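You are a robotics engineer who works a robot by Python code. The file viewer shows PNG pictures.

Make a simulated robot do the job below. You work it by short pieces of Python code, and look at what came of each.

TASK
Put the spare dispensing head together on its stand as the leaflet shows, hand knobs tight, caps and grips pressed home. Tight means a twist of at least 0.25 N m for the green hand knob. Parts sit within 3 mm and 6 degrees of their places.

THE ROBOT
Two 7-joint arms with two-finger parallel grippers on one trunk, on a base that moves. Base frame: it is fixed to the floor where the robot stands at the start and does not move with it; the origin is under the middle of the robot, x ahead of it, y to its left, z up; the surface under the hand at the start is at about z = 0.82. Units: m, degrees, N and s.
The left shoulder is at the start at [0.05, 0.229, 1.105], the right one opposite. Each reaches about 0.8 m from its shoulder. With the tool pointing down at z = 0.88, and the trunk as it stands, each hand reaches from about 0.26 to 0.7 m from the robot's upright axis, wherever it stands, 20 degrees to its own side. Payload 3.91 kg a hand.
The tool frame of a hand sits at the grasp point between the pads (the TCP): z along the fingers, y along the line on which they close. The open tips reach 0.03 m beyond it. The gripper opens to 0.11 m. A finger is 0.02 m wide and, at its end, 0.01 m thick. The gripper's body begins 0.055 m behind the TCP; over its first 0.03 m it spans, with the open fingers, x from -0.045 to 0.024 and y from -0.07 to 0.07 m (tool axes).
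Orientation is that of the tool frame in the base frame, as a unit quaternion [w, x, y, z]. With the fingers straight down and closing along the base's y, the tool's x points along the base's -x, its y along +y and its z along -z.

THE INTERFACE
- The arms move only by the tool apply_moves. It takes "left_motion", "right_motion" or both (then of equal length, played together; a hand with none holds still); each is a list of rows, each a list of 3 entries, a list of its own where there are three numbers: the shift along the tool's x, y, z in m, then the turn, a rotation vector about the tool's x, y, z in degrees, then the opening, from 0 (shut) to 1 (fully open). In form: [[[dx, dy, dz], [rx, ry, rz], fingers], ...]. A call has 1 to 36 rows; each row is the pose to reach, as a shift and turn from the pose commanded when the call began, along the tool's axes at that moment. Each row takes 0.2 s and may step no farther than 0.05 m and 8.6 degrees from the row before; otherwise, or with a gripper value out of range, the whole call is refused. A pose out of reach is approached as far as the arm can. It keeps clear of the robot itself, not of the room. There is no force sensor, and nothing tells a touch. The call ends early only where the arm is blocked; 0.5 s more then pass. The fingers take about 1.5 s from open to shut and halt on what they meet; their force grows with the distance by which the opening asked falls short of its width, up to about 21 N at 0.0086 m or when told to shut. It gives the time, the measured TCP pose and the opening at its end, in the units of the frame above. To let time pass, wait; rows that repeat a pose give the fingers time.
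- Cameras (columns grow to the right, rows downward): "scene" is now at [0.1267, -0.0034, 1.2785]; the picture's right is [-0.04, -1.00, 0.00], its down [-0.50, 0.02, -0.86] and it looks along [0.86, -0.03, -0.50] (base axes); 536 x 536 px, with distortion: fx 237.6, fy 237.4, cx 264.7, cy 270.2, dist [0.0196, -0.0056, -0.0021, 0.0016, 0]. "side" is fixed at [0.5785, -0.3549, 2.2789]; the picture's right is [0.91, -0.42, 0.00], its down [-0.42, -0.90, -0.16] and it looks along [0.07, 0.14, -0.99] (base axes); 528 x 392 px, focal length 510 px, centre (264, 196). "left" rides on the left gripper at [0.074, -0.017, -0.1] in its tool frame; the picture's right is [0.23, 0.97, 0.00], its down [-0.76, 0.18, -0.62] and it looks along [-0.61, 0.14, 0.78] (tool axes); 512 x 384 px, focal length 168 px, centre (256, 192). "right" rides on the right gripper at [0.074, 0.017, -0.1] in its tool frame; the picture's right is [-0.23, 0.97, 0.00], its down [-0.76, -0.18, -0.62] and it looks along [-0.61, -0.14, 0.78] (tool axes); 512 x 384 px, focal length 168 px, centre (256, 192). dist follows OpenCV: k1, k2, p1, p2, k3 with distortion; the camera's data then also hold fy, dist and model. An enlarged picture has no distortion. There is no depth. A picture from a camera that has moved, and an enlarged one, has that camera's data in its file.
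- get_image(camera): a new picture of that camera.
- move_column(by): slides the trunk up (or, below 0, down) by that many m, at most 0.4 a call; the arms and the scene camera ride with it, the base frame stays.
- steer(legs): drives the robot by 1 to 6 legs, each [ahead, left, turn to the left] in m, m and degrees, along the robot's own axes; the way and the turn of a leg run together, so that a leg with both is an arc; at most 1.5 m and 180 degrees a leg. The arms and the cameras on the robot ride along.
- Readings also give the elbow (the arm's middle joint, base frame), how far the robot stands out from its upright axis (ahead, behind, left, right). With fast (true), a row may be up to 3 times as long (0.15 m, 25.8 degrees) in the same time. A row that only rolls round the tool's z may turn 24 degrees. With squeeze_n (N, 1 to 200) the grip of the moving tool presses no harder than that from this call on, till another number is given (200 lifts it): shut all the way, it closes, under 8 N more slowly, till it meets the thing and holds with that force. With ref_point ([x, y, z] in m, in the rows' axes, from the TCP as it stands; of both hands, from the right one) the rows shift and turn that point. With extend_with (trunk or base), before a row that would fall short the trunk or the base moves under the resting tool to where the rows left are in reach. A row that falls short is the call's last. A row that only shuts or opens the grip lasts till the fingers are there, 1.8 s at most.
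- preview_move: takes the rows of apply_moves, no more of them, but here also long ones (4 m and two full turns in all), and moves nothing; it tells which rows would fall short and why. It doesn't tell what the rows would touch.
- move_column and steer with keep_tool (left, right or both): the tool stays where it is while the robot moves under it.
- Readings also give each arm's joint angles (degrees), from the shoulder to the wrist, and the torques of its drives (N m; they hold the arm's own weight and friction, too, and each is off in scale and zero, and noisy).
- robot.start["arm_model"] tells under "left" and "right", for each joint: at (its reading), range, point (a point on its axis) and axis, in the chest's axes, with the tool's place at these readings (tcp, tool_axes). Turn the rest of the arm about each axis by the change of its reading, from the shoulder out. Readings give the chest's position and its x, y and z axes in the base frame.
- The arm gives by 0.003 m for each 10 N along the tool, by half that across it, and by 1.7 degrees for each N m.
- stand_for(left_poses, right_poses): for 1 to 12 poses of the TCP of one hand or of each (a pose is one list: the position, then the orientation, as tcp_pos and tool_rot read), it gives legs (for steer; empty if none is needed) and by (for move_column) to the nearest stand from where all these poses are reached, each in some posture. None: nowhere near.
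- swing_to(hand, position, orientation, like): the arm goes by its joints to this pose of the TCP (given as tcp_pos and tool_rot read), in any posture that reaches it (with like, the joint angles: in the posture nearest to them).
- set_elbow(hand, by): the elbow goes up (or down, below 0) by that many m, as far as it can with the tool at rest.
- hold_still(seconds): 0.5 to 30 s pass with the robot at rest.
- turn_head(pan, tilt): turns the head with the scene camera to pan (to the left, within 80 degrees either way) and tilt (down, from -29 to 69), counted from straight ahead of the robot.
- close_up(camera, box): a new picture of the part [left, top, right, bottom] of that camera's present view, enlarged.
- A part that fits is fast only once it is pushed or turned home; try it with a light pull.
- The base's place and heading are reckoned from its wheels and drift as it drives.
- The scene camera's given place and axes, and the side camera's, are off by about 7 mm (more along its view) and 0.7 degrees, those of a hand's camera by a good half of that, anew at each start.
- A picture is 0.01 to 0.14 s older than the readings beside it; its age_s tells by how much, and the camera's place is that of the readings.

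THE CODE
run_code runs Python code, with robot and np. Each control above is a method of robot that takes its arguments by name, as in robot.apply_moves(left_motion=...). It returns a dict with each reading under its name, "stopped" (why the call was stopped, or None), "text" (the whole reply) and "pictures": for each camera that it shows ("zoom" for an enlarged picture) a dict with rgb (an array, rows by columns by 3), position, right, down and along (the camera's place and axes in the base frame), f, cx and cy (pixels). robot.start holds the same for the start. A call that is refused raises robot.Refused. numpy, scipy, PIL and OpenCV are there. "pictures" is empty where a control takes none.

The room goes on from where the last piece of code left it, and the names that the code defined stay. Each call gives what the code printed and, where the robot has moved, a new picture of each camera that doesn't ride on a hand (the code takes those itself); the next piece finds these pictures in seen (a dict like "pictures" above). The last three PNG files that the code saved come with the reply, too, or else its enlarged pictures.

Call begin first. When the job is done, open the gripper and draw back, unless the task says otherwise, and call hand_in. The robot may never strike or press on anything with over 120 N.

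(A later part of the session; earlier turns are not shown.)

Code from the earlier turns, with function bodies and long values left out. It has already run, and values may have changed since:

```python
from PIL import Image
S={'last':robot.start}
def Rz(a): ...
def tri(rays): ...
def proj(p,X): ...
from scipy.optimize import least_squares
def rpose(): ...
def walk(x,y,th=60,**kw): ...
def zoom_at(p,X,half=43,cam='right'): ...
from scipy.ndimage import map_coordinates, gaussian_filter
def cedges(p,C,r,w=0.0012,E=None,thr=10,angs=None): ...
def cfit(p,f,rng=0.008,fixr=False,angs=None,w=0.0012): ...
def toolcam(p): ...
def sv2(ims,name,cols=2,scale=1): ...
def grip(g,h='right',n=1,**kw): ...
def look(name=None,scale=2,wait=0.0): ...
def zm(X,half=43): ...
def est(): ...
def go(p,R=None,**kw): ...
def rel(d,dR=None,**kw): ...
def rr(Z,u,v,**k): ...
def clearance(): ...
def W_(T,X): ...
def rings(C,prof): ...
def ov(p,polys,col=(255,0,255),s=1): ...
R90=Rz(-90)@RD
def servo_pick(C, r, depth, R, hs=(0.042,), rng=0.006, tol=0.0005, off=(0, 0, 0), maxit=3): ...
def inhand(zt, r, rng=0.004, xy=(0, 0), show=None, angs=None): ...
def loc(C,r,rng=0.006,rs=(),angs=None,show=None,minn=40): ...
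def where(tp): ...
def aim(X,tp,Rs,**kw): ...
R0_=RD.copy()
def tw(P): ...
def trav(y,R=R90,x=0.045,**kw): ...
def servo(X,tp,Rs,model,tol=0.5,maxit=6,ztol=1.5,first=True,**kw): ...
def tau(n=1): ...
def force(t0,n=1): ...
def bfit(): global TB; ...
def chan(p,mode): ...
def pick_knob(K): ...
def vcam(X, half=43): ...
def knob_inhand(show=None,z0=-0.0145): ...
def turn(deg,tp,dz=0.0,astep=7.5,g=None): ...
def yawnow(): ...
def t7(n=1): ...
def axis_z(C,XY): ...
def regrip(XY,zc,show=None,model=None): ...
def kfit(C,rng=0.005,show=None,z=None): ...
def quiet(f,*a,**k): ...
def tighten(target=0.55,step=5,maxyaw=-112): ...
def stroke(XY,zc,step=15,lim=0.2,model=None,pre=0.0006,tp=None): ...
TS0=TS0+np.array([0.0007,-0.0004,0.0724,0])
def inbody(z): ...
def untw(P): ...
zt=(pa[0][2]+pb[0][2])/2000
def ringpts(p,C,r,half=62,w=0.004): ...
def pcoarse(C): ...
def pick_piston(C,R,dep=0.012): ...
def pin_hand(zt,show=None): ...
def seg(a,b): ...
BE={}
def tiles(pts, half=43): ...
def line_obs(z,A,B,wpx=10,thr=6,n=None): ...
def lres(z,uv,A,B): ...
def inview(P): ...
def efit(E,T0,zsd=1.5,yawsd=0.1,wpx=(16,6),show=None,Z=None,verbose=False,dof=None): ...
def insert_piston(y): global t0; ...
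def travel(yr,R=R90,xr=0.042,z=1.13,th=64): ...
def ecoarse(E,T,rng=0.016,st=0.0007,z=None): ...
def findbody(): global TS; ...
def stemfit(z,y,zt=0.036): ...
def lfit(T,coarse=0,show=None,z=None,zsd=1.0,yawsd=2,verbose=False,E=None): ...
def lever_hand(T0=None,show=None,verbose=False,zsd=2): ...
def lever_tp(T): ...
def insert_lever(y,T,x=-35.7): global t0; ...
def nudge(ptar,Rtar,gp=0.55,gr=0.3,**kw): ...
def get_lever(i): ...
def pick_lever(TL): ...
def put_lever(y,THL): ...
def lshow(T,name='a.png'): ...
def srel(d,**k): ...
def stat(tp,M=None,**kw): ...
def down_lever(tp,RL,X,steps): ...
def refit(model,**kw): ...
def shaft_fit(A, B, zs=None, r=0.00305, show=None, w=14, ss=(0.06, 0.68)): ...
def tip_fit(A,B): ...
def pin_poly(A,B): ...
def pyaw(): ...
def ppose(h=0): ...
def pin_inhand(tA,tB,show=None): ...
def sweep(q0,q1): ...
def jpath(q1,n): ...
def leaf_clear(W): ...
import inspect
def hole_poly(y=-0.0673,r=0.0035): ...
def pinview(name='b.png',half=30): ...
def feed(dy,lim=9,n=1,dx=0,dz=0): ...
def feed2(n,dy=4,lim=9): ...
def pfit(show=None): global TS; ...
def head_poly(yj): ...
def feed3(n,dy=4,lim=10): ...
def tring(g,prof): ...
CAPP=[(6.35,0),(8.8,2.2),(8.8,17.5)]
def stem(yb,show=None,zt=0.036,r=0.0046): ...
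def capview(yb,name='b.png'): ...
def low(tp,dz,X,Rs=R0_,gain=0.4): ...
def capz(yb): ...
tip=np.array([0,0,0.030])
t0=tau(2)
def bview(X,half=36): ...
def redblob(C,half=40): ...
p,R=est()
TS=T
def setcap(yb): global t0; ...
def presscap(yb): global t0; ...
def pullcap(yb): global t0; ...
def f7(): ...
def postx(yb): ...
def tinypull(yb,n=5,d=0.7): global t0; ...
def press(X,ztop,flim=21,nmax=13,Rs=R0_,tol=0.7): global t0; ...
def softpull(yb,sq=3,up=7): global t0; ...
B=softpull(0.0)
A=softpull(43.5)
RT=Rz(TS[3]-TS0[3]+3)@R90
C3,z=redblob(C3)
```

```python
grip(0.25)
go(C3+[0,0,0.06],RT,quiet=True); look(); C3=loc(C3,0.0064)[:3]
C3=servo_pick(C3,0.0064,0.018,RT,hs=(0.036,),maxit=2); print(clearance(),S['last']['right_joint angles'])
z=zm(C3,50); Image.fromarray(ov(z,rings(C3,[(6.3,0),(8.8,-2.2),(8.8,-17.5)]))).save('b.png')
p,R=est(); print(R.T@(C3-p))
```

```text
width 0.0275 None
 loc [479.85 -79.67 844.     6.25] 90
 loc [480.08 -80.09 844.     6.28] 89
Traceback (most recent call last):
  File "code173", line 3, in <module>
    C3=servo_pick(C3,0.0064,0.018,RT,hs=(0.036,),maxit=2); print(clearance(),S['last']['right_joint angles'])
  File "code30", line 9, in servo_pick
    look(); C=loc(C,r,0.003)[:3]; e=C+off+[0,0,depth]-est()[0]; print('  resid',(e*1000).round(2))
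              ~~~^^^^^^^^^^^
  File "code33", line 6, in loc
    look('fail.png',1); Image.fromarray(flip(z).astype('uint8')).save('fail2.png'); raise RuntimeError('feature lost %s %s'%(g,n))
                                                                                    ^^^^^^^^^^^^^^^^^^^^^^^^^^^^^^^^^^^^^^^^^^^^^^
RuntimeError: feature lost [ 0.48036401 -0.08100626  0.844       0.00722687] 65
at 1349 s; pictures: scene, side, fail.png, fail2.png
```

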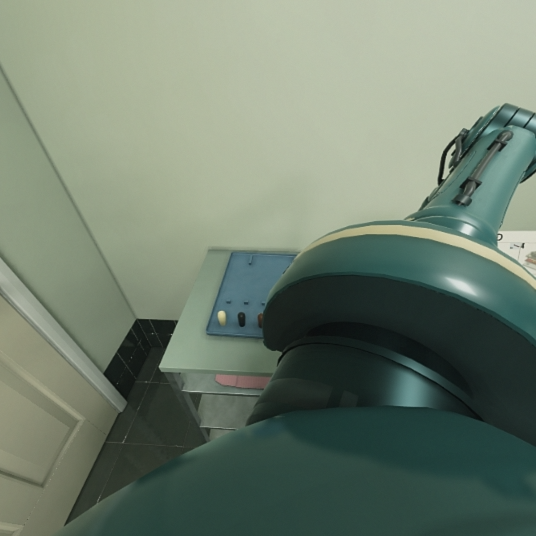

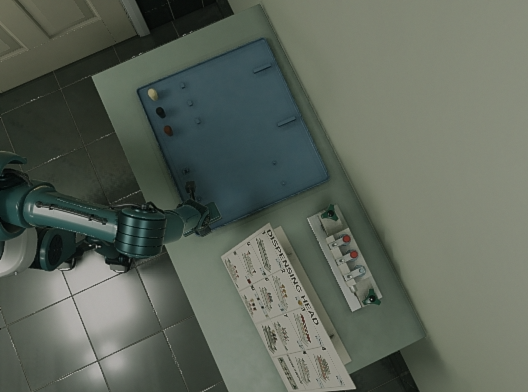

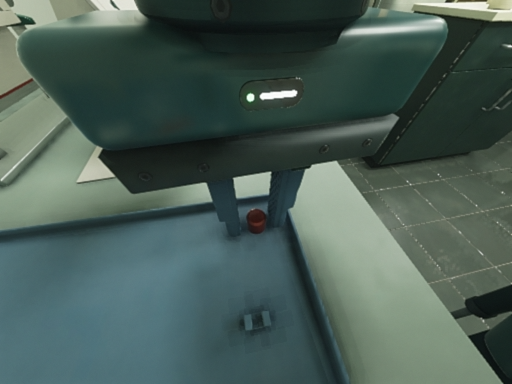

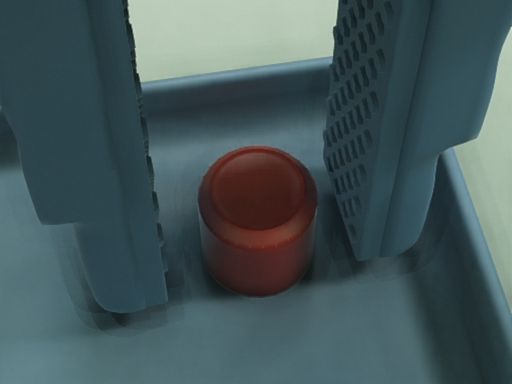

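```python
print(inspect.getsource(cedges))
look(); p,R=est(); print((R.T@(C3-p)*1000).round(2), p)
def cap_sil(zt,show=None):
    z=chan(toolcam(zoom_at(toolcam(S['full']),[0,0,zt+0.008])),'red')
    out=[]
    for dz,a0 in ((0.0022,np.pi),(0.0175,0)):
        g,uv,n=cfit(z,[0,0,zt+dz,0.0088],0.003,fixr=True,angs=a0+np.linspace(-1.0,1.0,60)); out.append(g); print('  sil',(g*1000).round(2),n)
    g=(out[0]+out[1])/2; g[2]=zt
    if show: Image.fromarray(ov(z,tring(g,CAPP))).save(show)
    return g[:3]
zt=(R.T@(C3-p))[2]; g=cap_sil(zt,'b.png')
```

```text
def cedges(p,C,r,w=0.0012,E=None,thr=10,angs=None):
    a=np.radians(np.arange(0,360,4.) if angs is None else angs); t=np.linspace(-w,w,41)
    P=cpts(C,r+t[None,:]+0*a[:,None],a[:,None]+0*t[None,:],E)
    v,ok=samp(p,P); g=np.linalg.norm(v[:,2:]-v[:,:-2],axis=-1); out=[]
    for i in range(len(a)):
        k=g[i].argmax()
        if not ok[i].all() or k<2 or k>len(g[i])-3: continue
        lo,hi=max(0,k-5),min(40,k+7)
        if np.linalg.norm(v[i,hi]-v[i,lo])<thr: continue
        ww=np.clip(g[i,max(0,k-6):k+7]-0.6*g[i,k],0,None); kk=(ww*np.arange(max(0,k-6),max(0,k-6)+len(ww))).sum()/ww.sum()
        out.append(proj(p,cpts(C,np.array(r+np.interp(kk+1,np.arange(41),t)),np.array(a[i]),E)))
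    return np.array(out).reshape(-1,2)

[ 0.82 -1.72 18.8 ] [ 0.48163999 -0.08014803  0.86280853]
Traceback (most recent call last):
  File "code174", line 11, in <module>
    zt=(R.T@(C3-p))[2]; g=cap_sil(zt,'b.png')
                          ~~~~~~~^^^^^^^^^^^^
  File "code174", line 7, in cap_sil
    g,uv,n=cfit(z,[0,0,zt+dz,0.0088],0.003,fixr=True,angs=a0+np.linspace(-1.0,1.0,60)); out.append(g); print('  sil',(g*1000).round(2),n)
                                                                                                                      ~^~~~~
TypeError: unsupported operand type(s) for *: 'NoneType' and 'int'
at 1349 s; pictures: 7027_zoom.png
```

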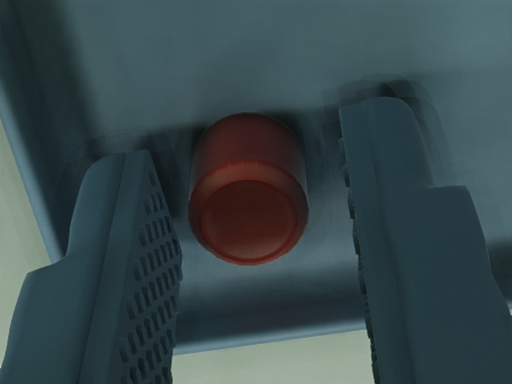

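```python
def cap_sil(zt,show=None):
    z=chan(toolcam(zoom_at(toolcam(S['full']),[0,0,zt+0.008])),'red')
    out=[]
    for dz,a0 in ((0.0022,180),(0.0175,0)):
        g,uv,n=cfit(z,[0,0,zt+dz,0.0088],0.003,fixr=True,angs=a0+np.linspace(-55,55,50)); out.append(g); print('  sil',(g*1000).round(2),n)
    g=(out[0]+out[1])/2; g[2]=zt
    if show: Image.fromarray(ov(z,tring(g,CAPP))).save(show)
    return g[:3]
g=cap_sil(zt)
if abs(g[1])>0.0008:
    rel(est()[1]@np.array([0,g[1]*0.7,0]),quiet=True); look(); g=cap_sil(zt)
zt=est()[0][2]-0.844; print(zt)
grip(0.0); look(); g=cap_sil(zt)
rel([0,0,0.03],step=0.008,quiet=True); rel([0.06,0.04,0.06],quiet=True); look(); g=cap_sil(zt,'b.png'); print(S['last']['right_gripper_width'])
g2=inhand(zt,0.00635)
```

```text
sil [-0.39 -1.66 21.    8.8 ] 45
  sil [-0.34 -1.56 36.3   8.8 ] 47
  sil [-0.05 -0.46 21.    8.8 ] 47
  sil [-0.04 -0.39 36.3   8.8 ] 47
0.017916246552738935
width 0.0171 None
  sil [ 1.22 -0.19 20.12  8.8 ] 40
  sil [ 0.81 -0.08 35.42  8.8 ] 48
  sil [ 1.21  0.06 20.12  8.8 ] 45
  sil [ 0.93  0.1  35.42  8.8 ] 50
0.0171
 in hand [ 1.49  0.08 17.92  6.46] 58
at 1352 s; pictures: scene, side, b.png
```

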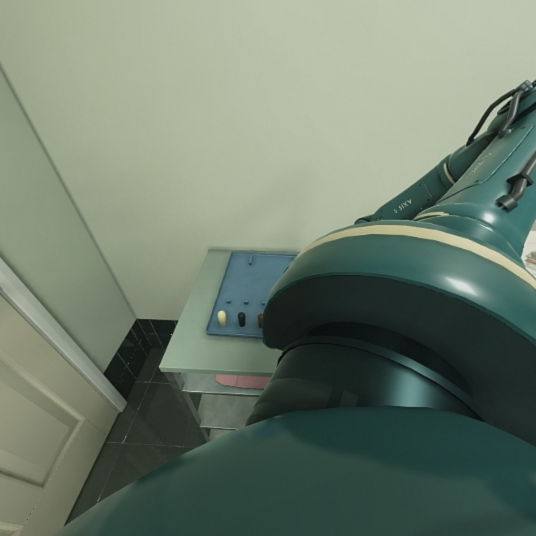

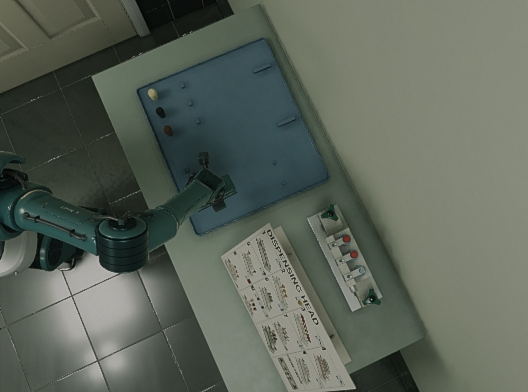

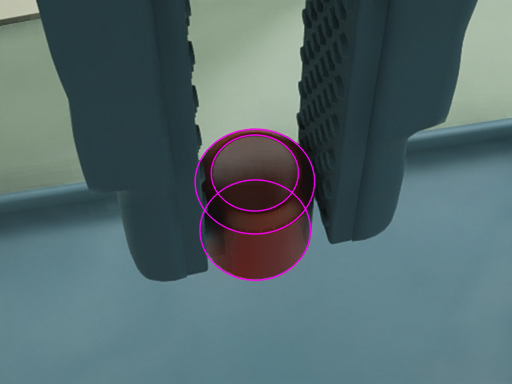

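```python
tC=np.array([0.0011,0.00005,0.0179]); tb=tC+[0,0,0.0175]
go([0.62,-0.01,1.04],RT,quiet=True); go([0.665,-0.02,1.13],R90); print(S['last']['right_joint angles'])
P=tw([0.04,-0.36,0]); walk(P[0],P[1],64+TS[3]-TS0[3]); look(); print(est()[0],clearance())
P=tw([0.045,-0.36,0]); print(P)
aim([-0.0,-0.03,0.125],tb,R0_); print(S['last']['right_joint angles'],clearance())
look('a.png',2); T=ecoarse(BE,TS,rng=0.02); T=efit(BE,T,yawsd=1.5); T=efit(BE,T,yawsd=1.5,wpx=(6,))
```

```text
-> [ 665.  -20. 1130.] err [-2.7  0.5 -0.6] ang [ 0.1  0.1 -0.2] w 0.0171 elb z 1.3809
[35.9, 119.8, -65.1, 70.5, -58.1, 76.5, -64.0]
robot [0.0688, -0.3542, 73.0] stop None
[ 0.81952256 -0.4178783   1.12835717] 0.255
[ 0.07621606 -0.36339447  0.        ]
-> [ 848.3 -306.5 1109.6] err [-0.1 -0.6  0.4] ang [-0.   0.1 -0.1] w 0.0171 elb z 1.2981
[31.9, 98.6, -37.1, 59.4, -81.1, 89.5, -152.3] 0.216
 coarse 0.3 3.8 21.0
 efit [ 842.45 -273.31  949.77   10.05] inl 297/325
 efit [ 842.44 -273.31  949.83   10.05] inl 294/325
at 1361 s; pictures: scene, side, a.png
```

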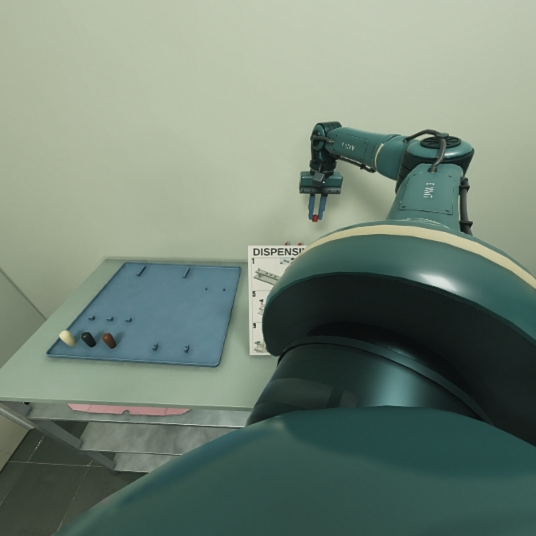

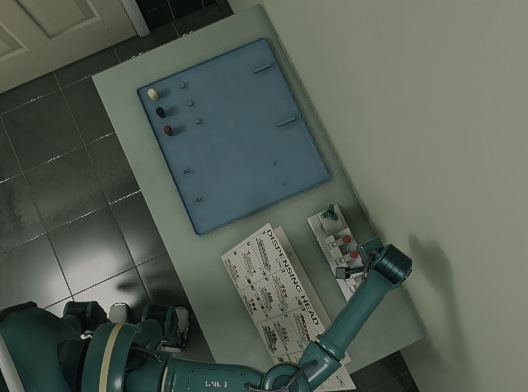

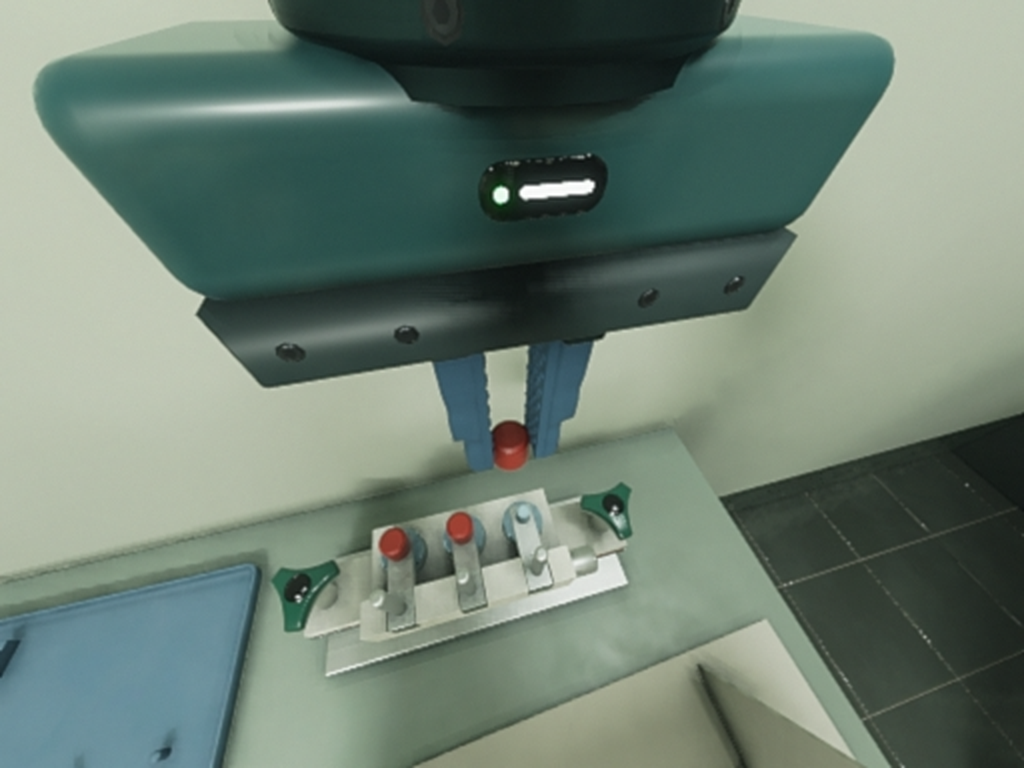

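```python
TS=T; yb=-43.5
quiet(servo,[0.0,yb/1000,0.075],tb,R0_,BE,tol=1.5,maxit=1,yawsd=0.3)
z=inbody(zm(W_(TS,[0,yb/1000,0.030]),25)); g2,uv,n=cfit(z,[0,yb/1000,0.033,0.0045],0.002,w=0.0008); print('stem',(g2*1000).round(2),n)
assert n>50 and abs(g2[0])<0.0012 and abs(g2[1]-yb/1000)<0.0012
X=(g2[0]*1000,g2[1]*1000)
servo([g2[0],g2[1],0.040],tb,R0_,BE,tol=0.5,maxit=4,yawsd=0.3); print(S['last']['right_joint angles'],clearance())
t0=tau(2)
for i in range(10):
    f=low(tb,2,X)
    if f[2]<-7 or where(tb)[2]<25: break
if where(tb)[2]<25:
    grip(0.25); A=softpull(yb); sv2(A,'b.png',3)
else: capview(yb/1000)
```

```text
stem [ -0.28 -43.62  33.     4.45] 89
 efit [ 843.79 -272.9   948.68   10.09] inl 292/362
  off [ 2.53 -3.06 -0.16] [-0.23 -0.2   0.29]
 efit [ 844.56 -272.46  949.9    10.12] inl 305/360
  off [ 0.5  -1.6   0.13] [-0.16 -0.23  0.22]
 efit [ 843.25 -271.33  949.23   10.23] inl 302/360
  off [-0.43 -0.43 -0.44] [-0.09 -0.14  0.27]
[28.7, 96.6, -50.3, 58.7, -73.6, 75.0, -155.3] 0.168
  at [ -1.65 -42.98  38.16] F [ 3.6  1.2 -1.5] 286
  at [ -1.43 -42.84  36.42] F [ 3.6  0.4 -2.4] 297
  at [ -1.61 -43.71  34.98] F [ 1.3 -0.8 -0.4] 311
  at [ -1.26 -43.88  32.  ] F [ 3.4  0.4 -2.3] 295
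  at [ -0.29 -43.18  30.3 ] F [ 2.1  1.1 -0.4] 304
  at [  0.37 -42.53  27.18] F [ 1.4  1.2 -0. ] 302
  at [ -0.32 -43.26  25.16] F [-1.4 -1.2  0.7] 282
  at [ -0.3  -43.36  24.25] F [ 3.   0.1 -2.1] 283
width 0.0275 None
width 0.0177 None
[  0.05 -42.7   26.7 ] (array([-38.17, -43.49,   3.93]), 77)
[ 4.01 -1.39  7.22] [-2.2 -0.7  1.7] (array([-35.19, -43.55,   3.95]), 77)
width 0.0278 None
(array([-34.9 , -43.52,   3.94]), 79)
at 1377 s; pictures: scene, side, b.png
```

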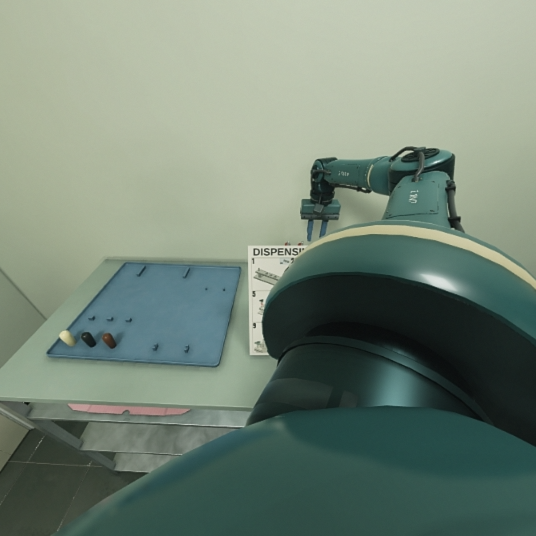

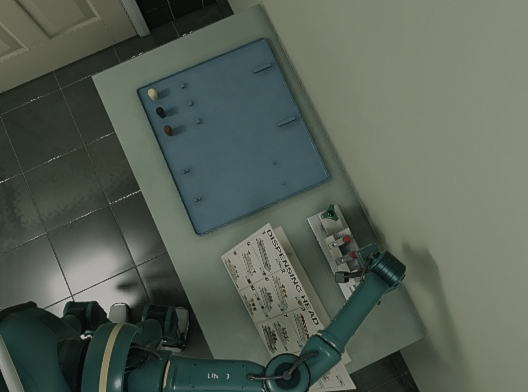

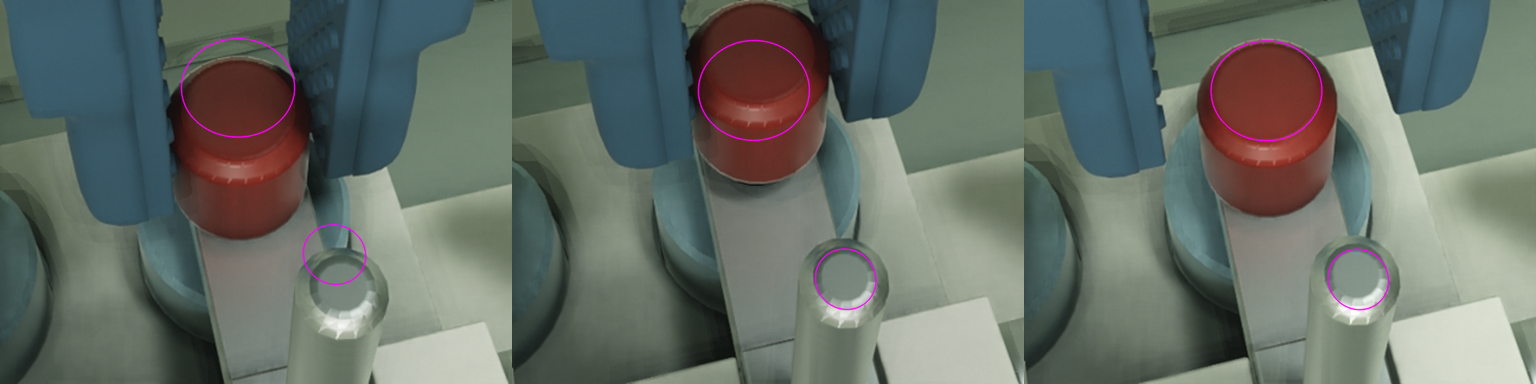

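```python
press((0,-43.5),38); grip(0.25)
A=softpull(-43.5); sv2(A,'b.png',3); print(TS)
```

```text
width 0.0 None
press (0, -43.5) [(40.5, -2.3), (38.2, -1.8), (37.0, -1.0), (37.2, -6.0), (37.3, -8.1), (37.2, -11.1), (36.8, -12.1), (36.8, -14.8), (36.7, -14.0), (36.3, -16.4), (36.4, -19.8), (36.3, -22.1)] [  0.2 -43.8  36.3]
width 0.0282 None
width 0.018 None
[ -0.39 -42.96  28.12] (array([-34.83, -43.44,   3.94]), 75)
[-0.26  0.04  4.93] [-0.7  0.4  4. ] (array([-38.22, -43.63,   4.03]), 73)
width 0.0278 None
(array([-35.05, -43.56,   3.94]), 73)
[ 0.84195422 -0.27125044  0.94898871 10.08927843]
at 1398 s; pictures: scene, side, b.png
```

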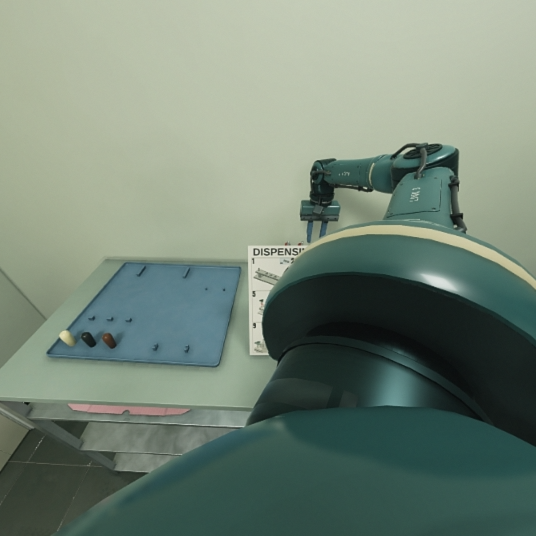

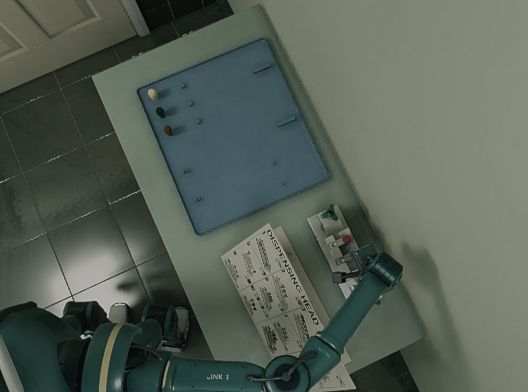

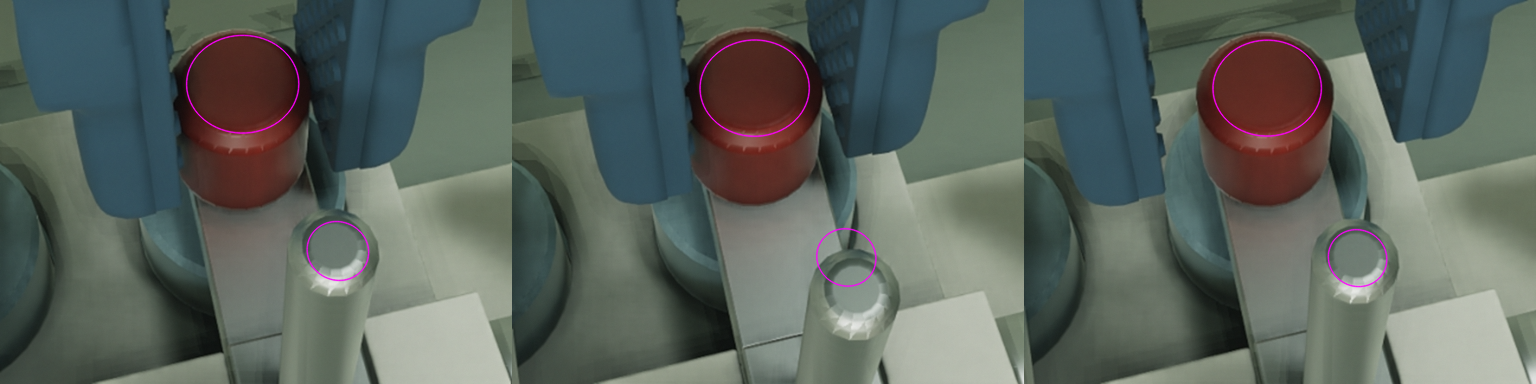

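```python
print(robot.start['arm_model']['right']['range'])
srel([0,0,40],step=0.015)
trav(0.10,R90,x=-0.05)
grip(0.4)
RT=Rz(TS[3]-TS0[3])@R90
GB=tw([0.510,0.155,0.887]); GK=tw([0.508,0.213,0.887]); GC=tw([0.507,0.273,0.887]); print(GB,est()[0])
go([GB[0]+0.10,GB[1]-0.06,1.07],RT); print(clearance(),S['last']['right_joint angles'])
go([GB[0],GB[1]+0.02,1.0],RT); print(clearance(),S['last']['right_joint angles'])
c=look('a.png',2)
Zs=[zm(G-[0,0,0.025],45) for G in (GB,GK,GC)]
sv2([ov(z,rings(G,[(7,0),(8,-60)])) for z,G in zip(Zs,(GB,GK,GC))],'b.png',3)
```

```text
[[-66.0, 170.0], [-23.0, 147.0], [-147.0, 147.0], [2.0, 144.0], [-164.0, 164.0], [-115.0, 115.0], [-172.0, 172.0]]
robot [-0.0892, 0.0713, 72.8] stop None
width 0.0442 None
[0.45289937 0.21899064 0.887     ] [0.66888245 0.0049304  1.12901293]
-> [ 552.9  159.  1070. ] err [-1.4 -2.9  0.1] ang [ 0.  0. -0.] w 0.0442 elb z 1.3916
0.354 [22.6, 118.7, -50.9, 100.7, -65.9, 62.6, -39.5]
-> [ 452.9  239.  1000. ] err [-4.6 -0.4 -0.6] ang [-0.2 -0.  -0. ] w 0.0442 elb z 1.3286
0.346 [8.7, 103.6, -32.9, 114.6, -87.0, 63.1, -7.3]
at 1411 s; pictures: scene, side, a.png, b.png
```

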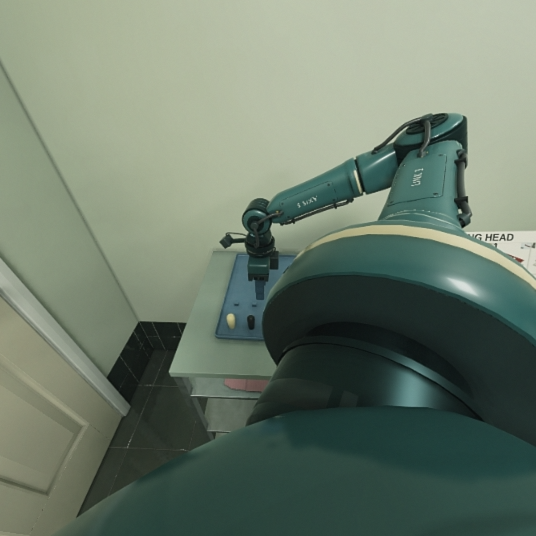

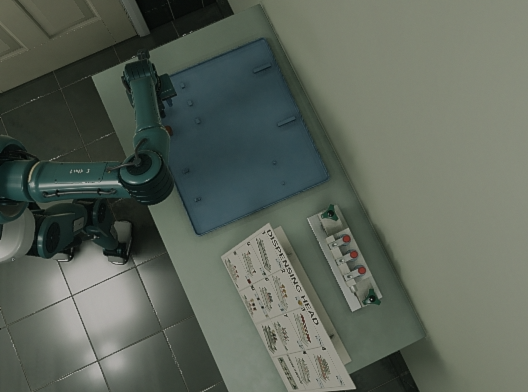

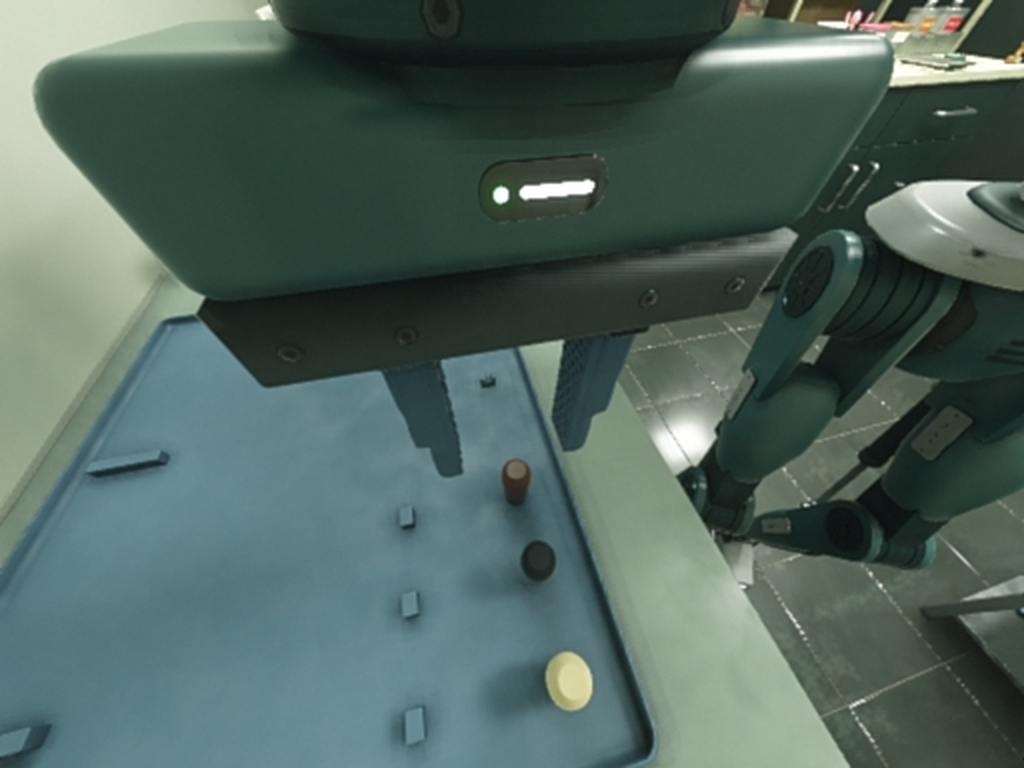

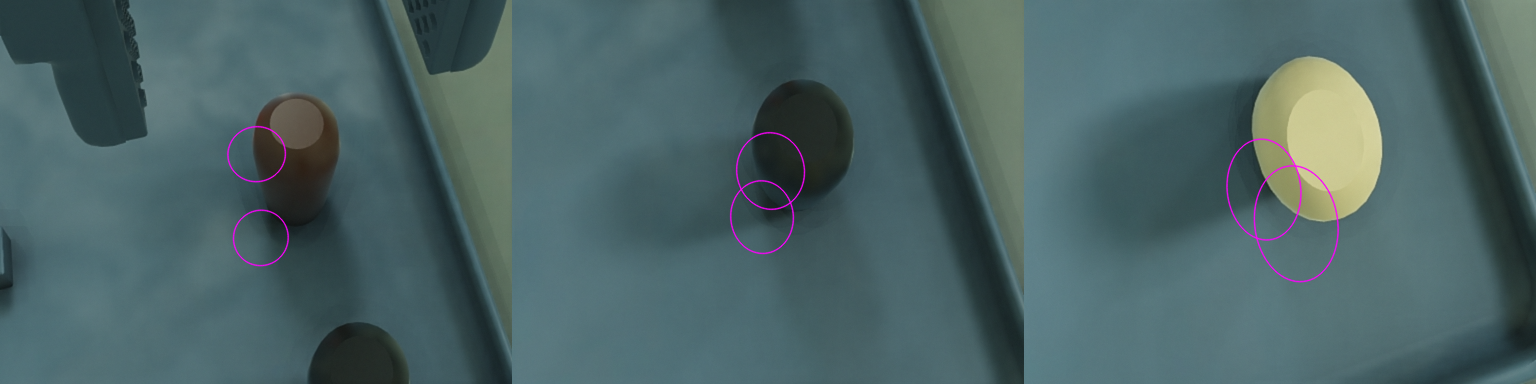

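```python
o,d=rr(Zs,296,124,s=1,cols=3); GB=o+d*(0.887-o[2])/d[2]; print(GB)
Zs=[]
for off in ([0,0.03,0.075],[0.0,-0.06,0.075],[0.07,-0.01,0.075]):
    go(GB+off,RT,quiet=True); look(); Zs.append(zm(GB-[0,0,0.025],40)); print(clearance(),S['last']['right_joint angles'])
def bright(a,gm=0.6): return (255*(np.asarray(a)/255.)**gm)
sv2([bright(ov(z,rings(GB,[(6.5,0)]))) for z in Zs],'b.png',3)
```

```text
[0.44271917 0.21199216 0.887     ]
0.32 [5.6, 97.0, -32.1, 113.1, -94.0, 63.1, -4.5]
0.354 [7.9, 116.7, -55.2, 120.9, -85.6, 38.1, -12.9]
0.332 [7.2, 105.0, -42.5, 102.7, -80.7, 53.3, -23.8]
at 1414 s; pictures: scene, side, b.png
```

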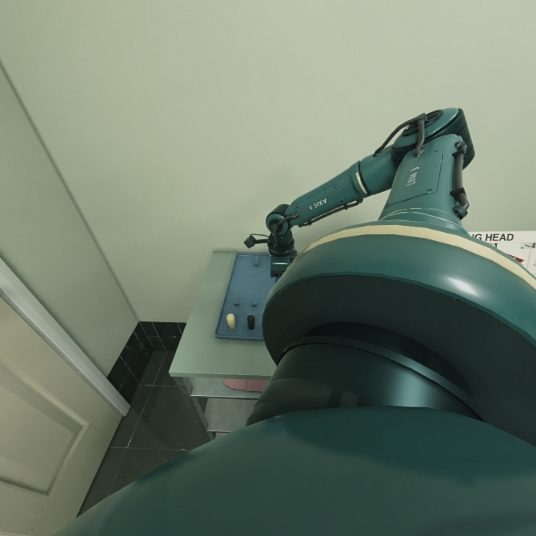

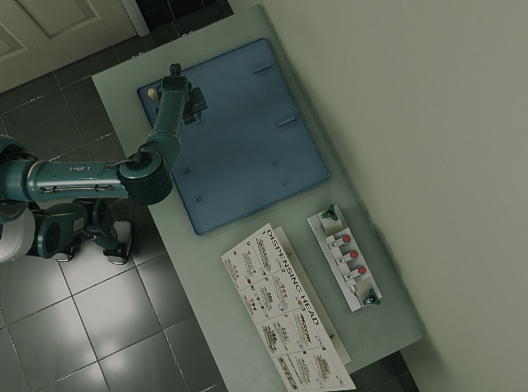

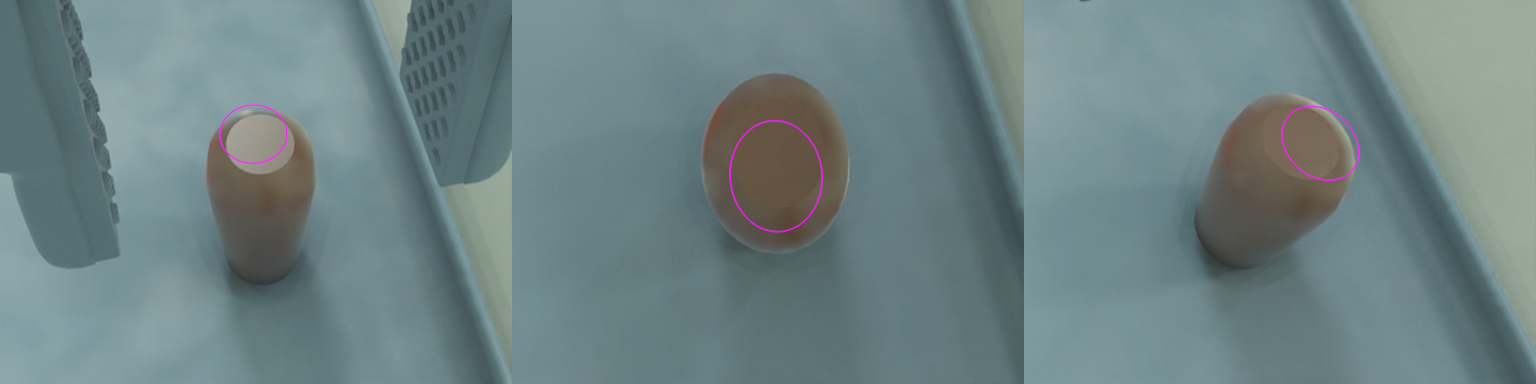

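```python
k=dict(s=1,cols=3)
X,e=tri([rr(Zs,260,144,**k),rr(Zs,777,153,**k),rr(Zs,1302,143,**k)]); print(X,e)
GB=X.copy()
H=(GB[2]-0.826)*1000; print(H)
GP=[(6.6,0),(9.8,-4),(11,-11),(9.8,-30),(8,-H)]
ims=[]
for z,uv in zip(Zs,[(260,144),(777-512,153),(1302-1024,143)]):
    o,d=rr([z],*uv,s=1); G=o+d*(GB[2]-o[2])/d[2]; print(G)
    ims.append(bright(ov(z,rings(G,GP))))
sv2(ims,'b.png',3)
```

```text
[0.44158854 0.20828977 0.87631427] [0.32, 0.26, 0.19]
50.314265765310395
[0.44127257 0.2082535  0.87631427]
[0.44178007 0.20846297 0.87631427]
[0.44171249 0.20814133 0.87631427]
at 1414 s; pictures: b.png
```

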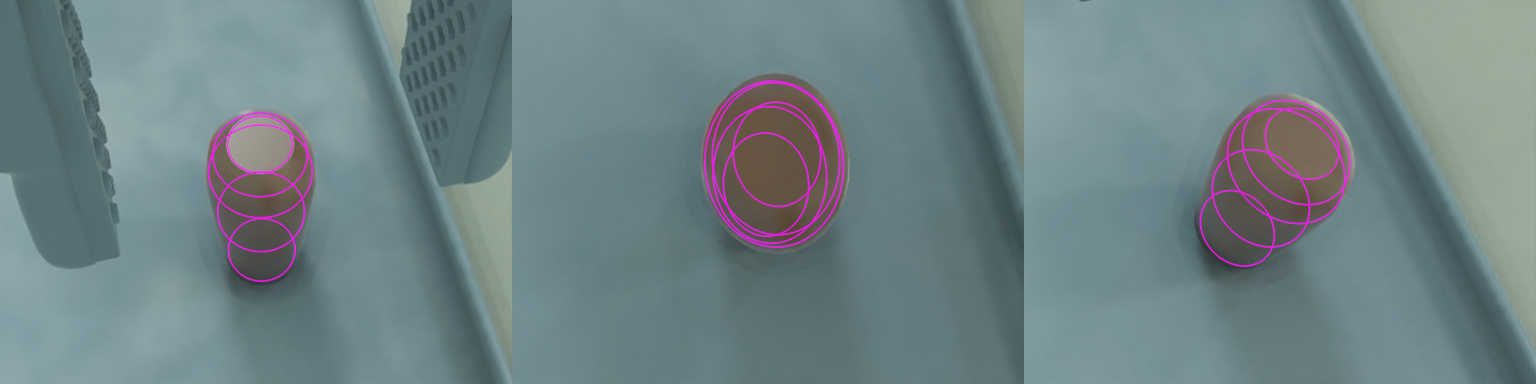

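```python
from scipy.spatial import ConvexHull
from scipy.ndimage import map_coordinates
A48=np.linspace(0,2*np.pi,48,endpoint=False)
def lathe(top,ax,prof):
    ax=np.array(ax,float); ax/=np.linalg.norm(ax); u=np.cross(ax,[0,1.,0]); u/=np.linalg.norm(u); v=np.cross(ax,u)
    return np.array([np.array(top)+ax*d/1000+r/1000*(np.cos(a)*u+np.sin(a)*v) for r,d in prof for a in A48]),np.repeat([d for r,d in prof],48)
def hull(z,top,ax,prof):
    P,D=lathe(top,ax,prof); uv=proj(z,P); h=ConvexHull(uv); return uv[h.vertices],h.equations,D[h.vertices],P[h.vertices]
def sil_edges(z,top,ax,prof,w=8,keep=None,thr=6):
    V,eq,D,P=hull(z,top,ax,prof); im=gaussian_filter(np.asarray(z['rgb']).astype(float),(1,1,0)); out=[]
    for i in range(len(V)):
        j=(i+1)%len(V); a,b=V[i],V[j]; L=np.linalg.norm(b-a); n=np.array([b[1]-a[1],a[0]-b[0]])/max(L,1e-9)
        for s in (np.arange(max(1,int(L/4)))+0.5)/max(1,int(L/4)):
            if keep is not None and not keep(P[i]+(P[j]-P[i])*s,D[i]+(D[j]-D[i])*s): continue
            t=np.arange(-w,w+0.1,0.5); q=a+(b-a)*s+t[:,None]*n
            v=np.stack([map_coordinates(im[...,c],[q[:,1],q[:,0]],order=1,mode='nearest') for c in range(3)],-1)
            g=np.linalg.norm(v[4:]-v[:-4],axis=-1); k=g.argmax()
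            if g[k]>thr and 0<k<len(g)-1: out.append(q[k+2])
    return np.array(out).reshape(-1,2)
def sil_res(z,uv,top,ax,prof):
    eq=hull(z,top,ax,prof)[1]; return (uv@eq[:,:2].T+eq[:,2]).max(1)
tops=[np.array([0.44127,0.20825,0.8763]),np.array([0.44178,0.20846,0.8763]),np.array([0.44171,0.20814,0.8763])]
kn=[0,2.5,5,8,12,18,30,50.3]; r0=np.array([6.7,9.3,10.7,11.3,11.4,11.2,10.2,8.7])
for it in range(2):
    UV=[sil_edges(z,t,[0,0,-1],list(zip(r0,kn))) for z,t in zip(Zs,tops)]
    def f(x):
        r=np.r_[6.7,x[:7]]; return np.concatenate([sil_res(z,uv,t+[x[7+2*i]/1e3,x[8+2*i]/1e3,0],[0,0,-1],list(zip(r,kn))) for i,(z,uv,t) in enumerate(zip(Zs,UV,tops))]+[(x[:7]-r0[1:])*0.7,x[7:]*5])
    s=least_squares(f,np.r_[r0[1:],np.zeros(6)],loss='soft_l1',diff_step=None); r0=np.r_[6.7,s.x[:7]]; print(s.x.round(2),np.median(np.abs(s.fun)),[len(u) for u in UV])
GPR=list(zip(r0,kn))
def sil_poly(z,top,ax,prof):
    P=hull(z,top,ax,prof)[3]; return [np.vstack([P,P[:1]]),np.vstack([lathe(top,ax,prof[:1])[0]]*2)[:49]]
sv2([bright(ov(z,sil_poly(z,t,[0,0,-1],GPR))) for z,t in zip(Zs,tops)],'b.png',3)
```

```text
[ 9.3  11.07 11.3  11.6  11.57 10.2   9.06 -0.12  0.28 -0.23 -0.07  0.
 -0.31] 0.5706454861950334 [85, 100, 88]
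[ 9.3  11.08 11.3  11.59 11.59 10.2   9.11 -0.11  0.2  -0.23 -0.06 -0.08
 -0.39] 0.5356688874457802 [85, 100, 93]
at 1414 s; pictures: b.png
```

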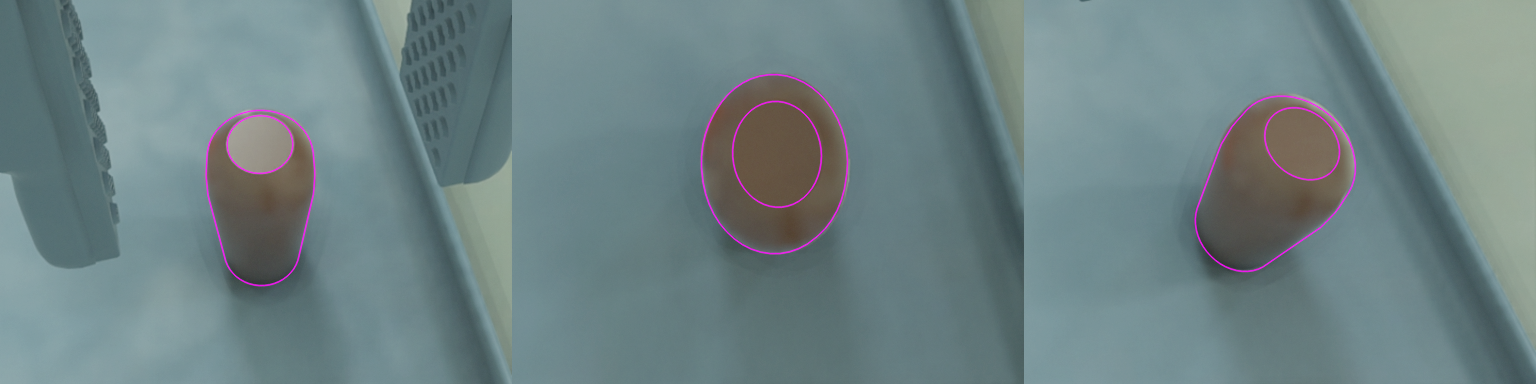

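```python
GPR=[(6.7,0),(9.3,2.5),(11.05,5),(11.6,12),(11.55,18),(9.1,50.3)]
def gloc(G,show=None,ws=(14,5)):
    z=zm(G-[0,0,0.02],42); G=np.array(G,float)
    for w in ws:
        uv=sil_edges(z,G,[0,0,-1],GPR,w=w)
        s=least_squares(lambda x:sil_res(z,uv,G+[x[0]/1e3,x[1]/1e3,0],[0,0,-1],GPR),[0.,0.],loss='cauchy',f_scale=1.5); G=G+[s.x[0]/1e3,s.x[1]/1e3,0]
    n=(np.abs(s.fun)<1.5).sum(); print(' gloc',(G*1e3).round(2),n,len(uv))
    if show: Image.fromarray(bright(ov(z,sil_poly(z,G,[0,0,-1],GPR))).astype('uint8')).save(show)
    assert n>45
    return G
def gpick(G,depth=0.009):
    go(G+[0,0,0.075],RT,quiet=True); look(); G=gloc(G,ws=(22,10,5))
    go(G+[0,0,0.040],RT,quiet=True); look(); G=gloc(G)
    go(G+[0,0,depth],RT,quiet=True,step=0.012)
    for i in range(3):
        look(); G=gloc(G,'b.png'); e=G+[0,0,depth]-est()[0]; et=est()[1].T@e; print('  resid',(et*1e3).round(2))
        if abs(et[1])<0.0005 and abs(et[0])<0.0012 and abs(et[2])<0.0015: break
        if i<2: nudge(G+[0,0,depth],RT)
    return G
GB=gpick(GB); print(S['last']['right_joint angles'])
```

```text
gloc [443.47 208.72 876.31] 63 74
 gloc [441.81 207.86 876.31] 94 109
 gloc [441.75 207.3  876.31] 111 133
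  resid [-0.72 -1.77  1.83]
 gloc [442.27 209.16 876.31] 87 131
  resid [ 0.03 -0.41 -0.4 ]
[1.0, 93.5, -41.3, 109.9, -102.1, 51.0, -3.4]
at 1417 s; pictures: scene, side, b.png
```

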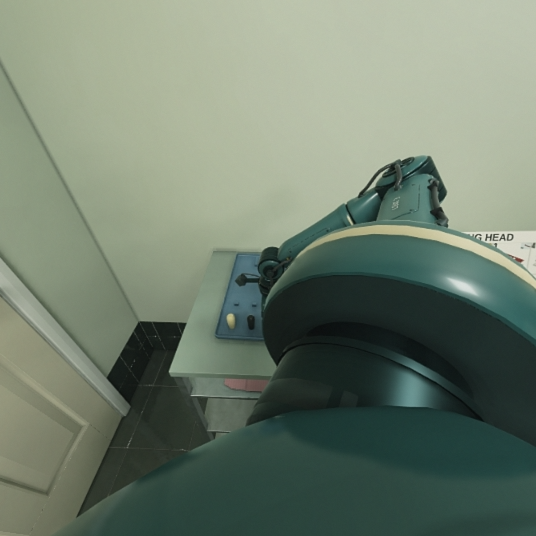

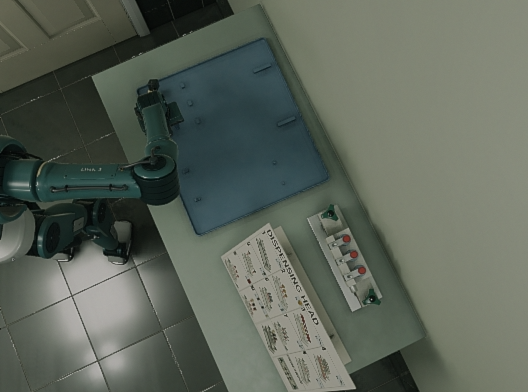

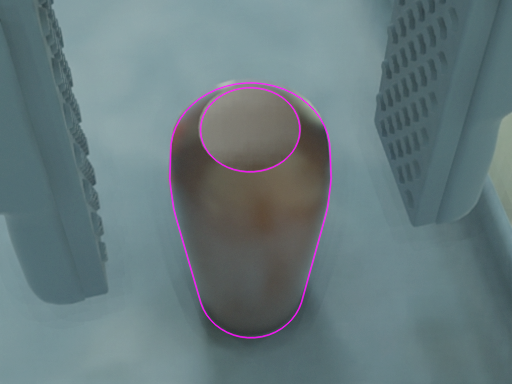

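```python
def ghand(zt,x0=(0,0,0,0),show=None,fitz=False):
    z=toolcam(zoom_at(toolcam(S['full']),[0,0,zt+0.02],42)); x=np.array([*x0,0],float)
    def pose_(x): return np.array([x[0]/1e3,x[1]/1e3,zt+x[4]/1e3]),np.array([np.radians(x[2]),np.radians(x[3]),1.])
    keep=lambda P,d: not(abs(P[1])>0.0075 and d<31)
    for w in (10,4):
        uv=sil_edges(z,*pose_(x),GPR,w=w,keep=keep)
        s=least_squares(lambda x:np.r_[sil_res(z,uv,*pose_(x),GPR),x[4]*(0.3 if fitz else 30)],x,loss='cauchy',f_scale=1.5); x=s.x
    t,a=pose_(x); a/=np.linalg.norm(a); b=t+a*0.0503
    print(' ghand',x.round(2),'bottom',(b*1e3).round(2),(np.abs(s.fun)<1.5).sum(),len(uv))
    if show: Image.fromarray(bright(ov(z,sil_poly(z,t,a,GPR))).astype('uint8')).save(show)
    return t,b,x
zt=est()[0][2]-0.8763; print(zt)
ghand(zt)
grip(0.0); look(); ghand(zt)
rel([0,0,0.02],step=0.005,quiet=True); look('a.png',2); rel([0,0,0.05],step=0.015,quiet=True); look(); tT,tb,xg=ghand(zt,show='b.png'); ghand(zt,fitz=True); print(S['last']['right_gripper_width'])
```

```text
0.0086190643886076
 ghand [ 0.43 -0.33 -1.05 -0.09  0.  ] bottom [-0.49 -0.41 58.91] 46 53
width 0.0226 None
 ghand [ 0.36  0.05 -1.01 -0.39  0.  ] bottom [-0.53 -0.29 58.91] 48 51
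 ghand [ 0.38  0.09 -1.1  -0.68 -0.  ] bottom [-0.59 -0.5  58.9 ] 64 68
 ghand [ 0.99  0.22 -1.51 -0.77 -0.75] bottom [-0.34 -0.46 58.15] 66 67
0.0222
at 1420 s; pictures: scene, side, a.png, b.png
```

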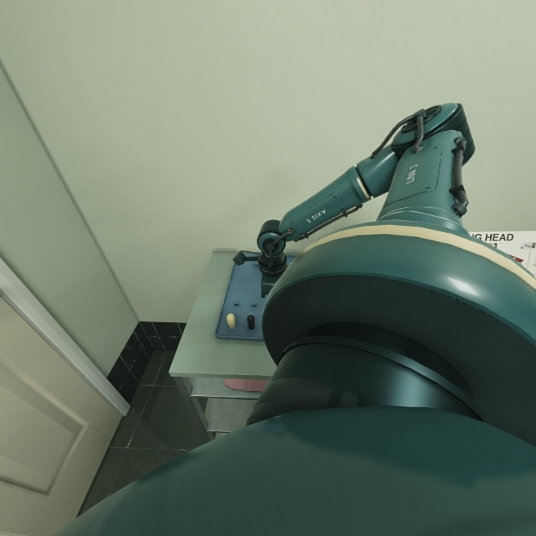

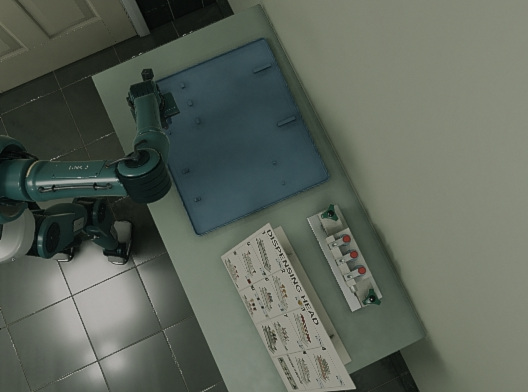

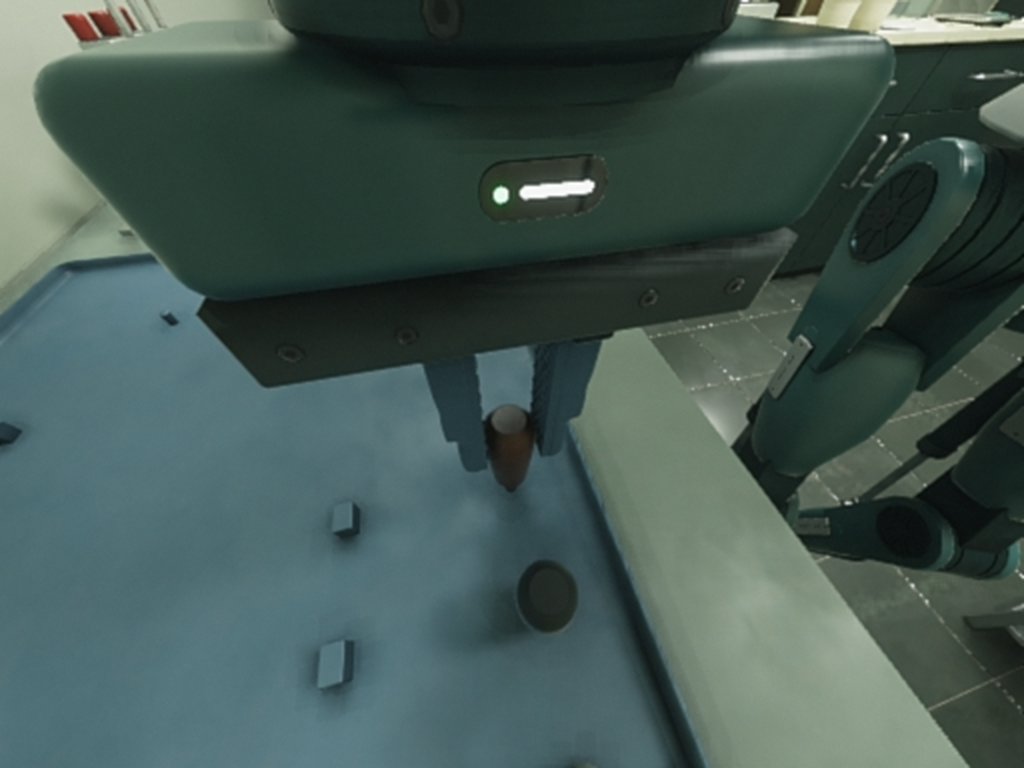

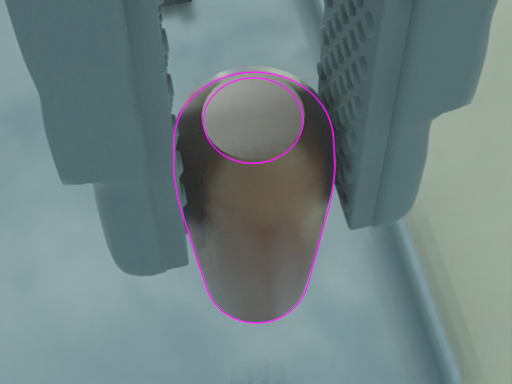

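```python
tb=np.array([-0.0004,-0.0004,0.0587])
def tostand(yr,yb):
    global TS
    p,R=est(); x0,y0,_=rpose()
    go([p[0]+0.09,p[1]-0.07,1.05],RT,quiet=True); go([x0+0.752,y0-0.06,1.15],R90); print(S['last']['right_joint angles'])
    P=tw([0.04,yr,0]); walk(P[0],P[1],64+TS[3]-TS0[3]); look(); print(est()[0],clearance())
    aim([-0.0353,yb/1000,0.125],tb,R90); print(S['last']['right_joint angles'],clearance())
    look('a.png',2); T=ecoarse(BE,TS,rng=0.02); T=efit(BE,T,yawsd=1.5); T=efit(BE,T,yawsd=1.5,wpx=(6,),show='b.png'); return T
T=tostand(-0.36,-43.6)
```

```text
-> [ 662.6   11.7 1150. ] err [-2.1  1.9 -0.4] ang [ 0.  -0.3 -0.2] w 0.0222 elb z 1.4012
[27.4, 123.0, -62.4, 69.3, -51.0, 75.4, -67.3]
robot [0.0634, -0.3484, 72.8] stop None
[ 0.8174713  -0.41308974  1.15016528] 0.274
-> [ 815.2 -319.9 1132.7] err [-1.4 -0.8  1.9] ang [-0.1 -0.2 -0.3] w 0.0222 elb z 1.3859
[16.9, 116.3, -44.7, 71.0, -57.3, 76.2, -64.3] 0.261
 coarse 1.0 7.3 18.6
 efit [ 843.06 -263.68  950.55   10.69] inl 194/271
 efit [ 843.07 -263.67  950.71   10.68] inl 183/269
at 1427 s; pictures: scene, side, a.png, b.png
```

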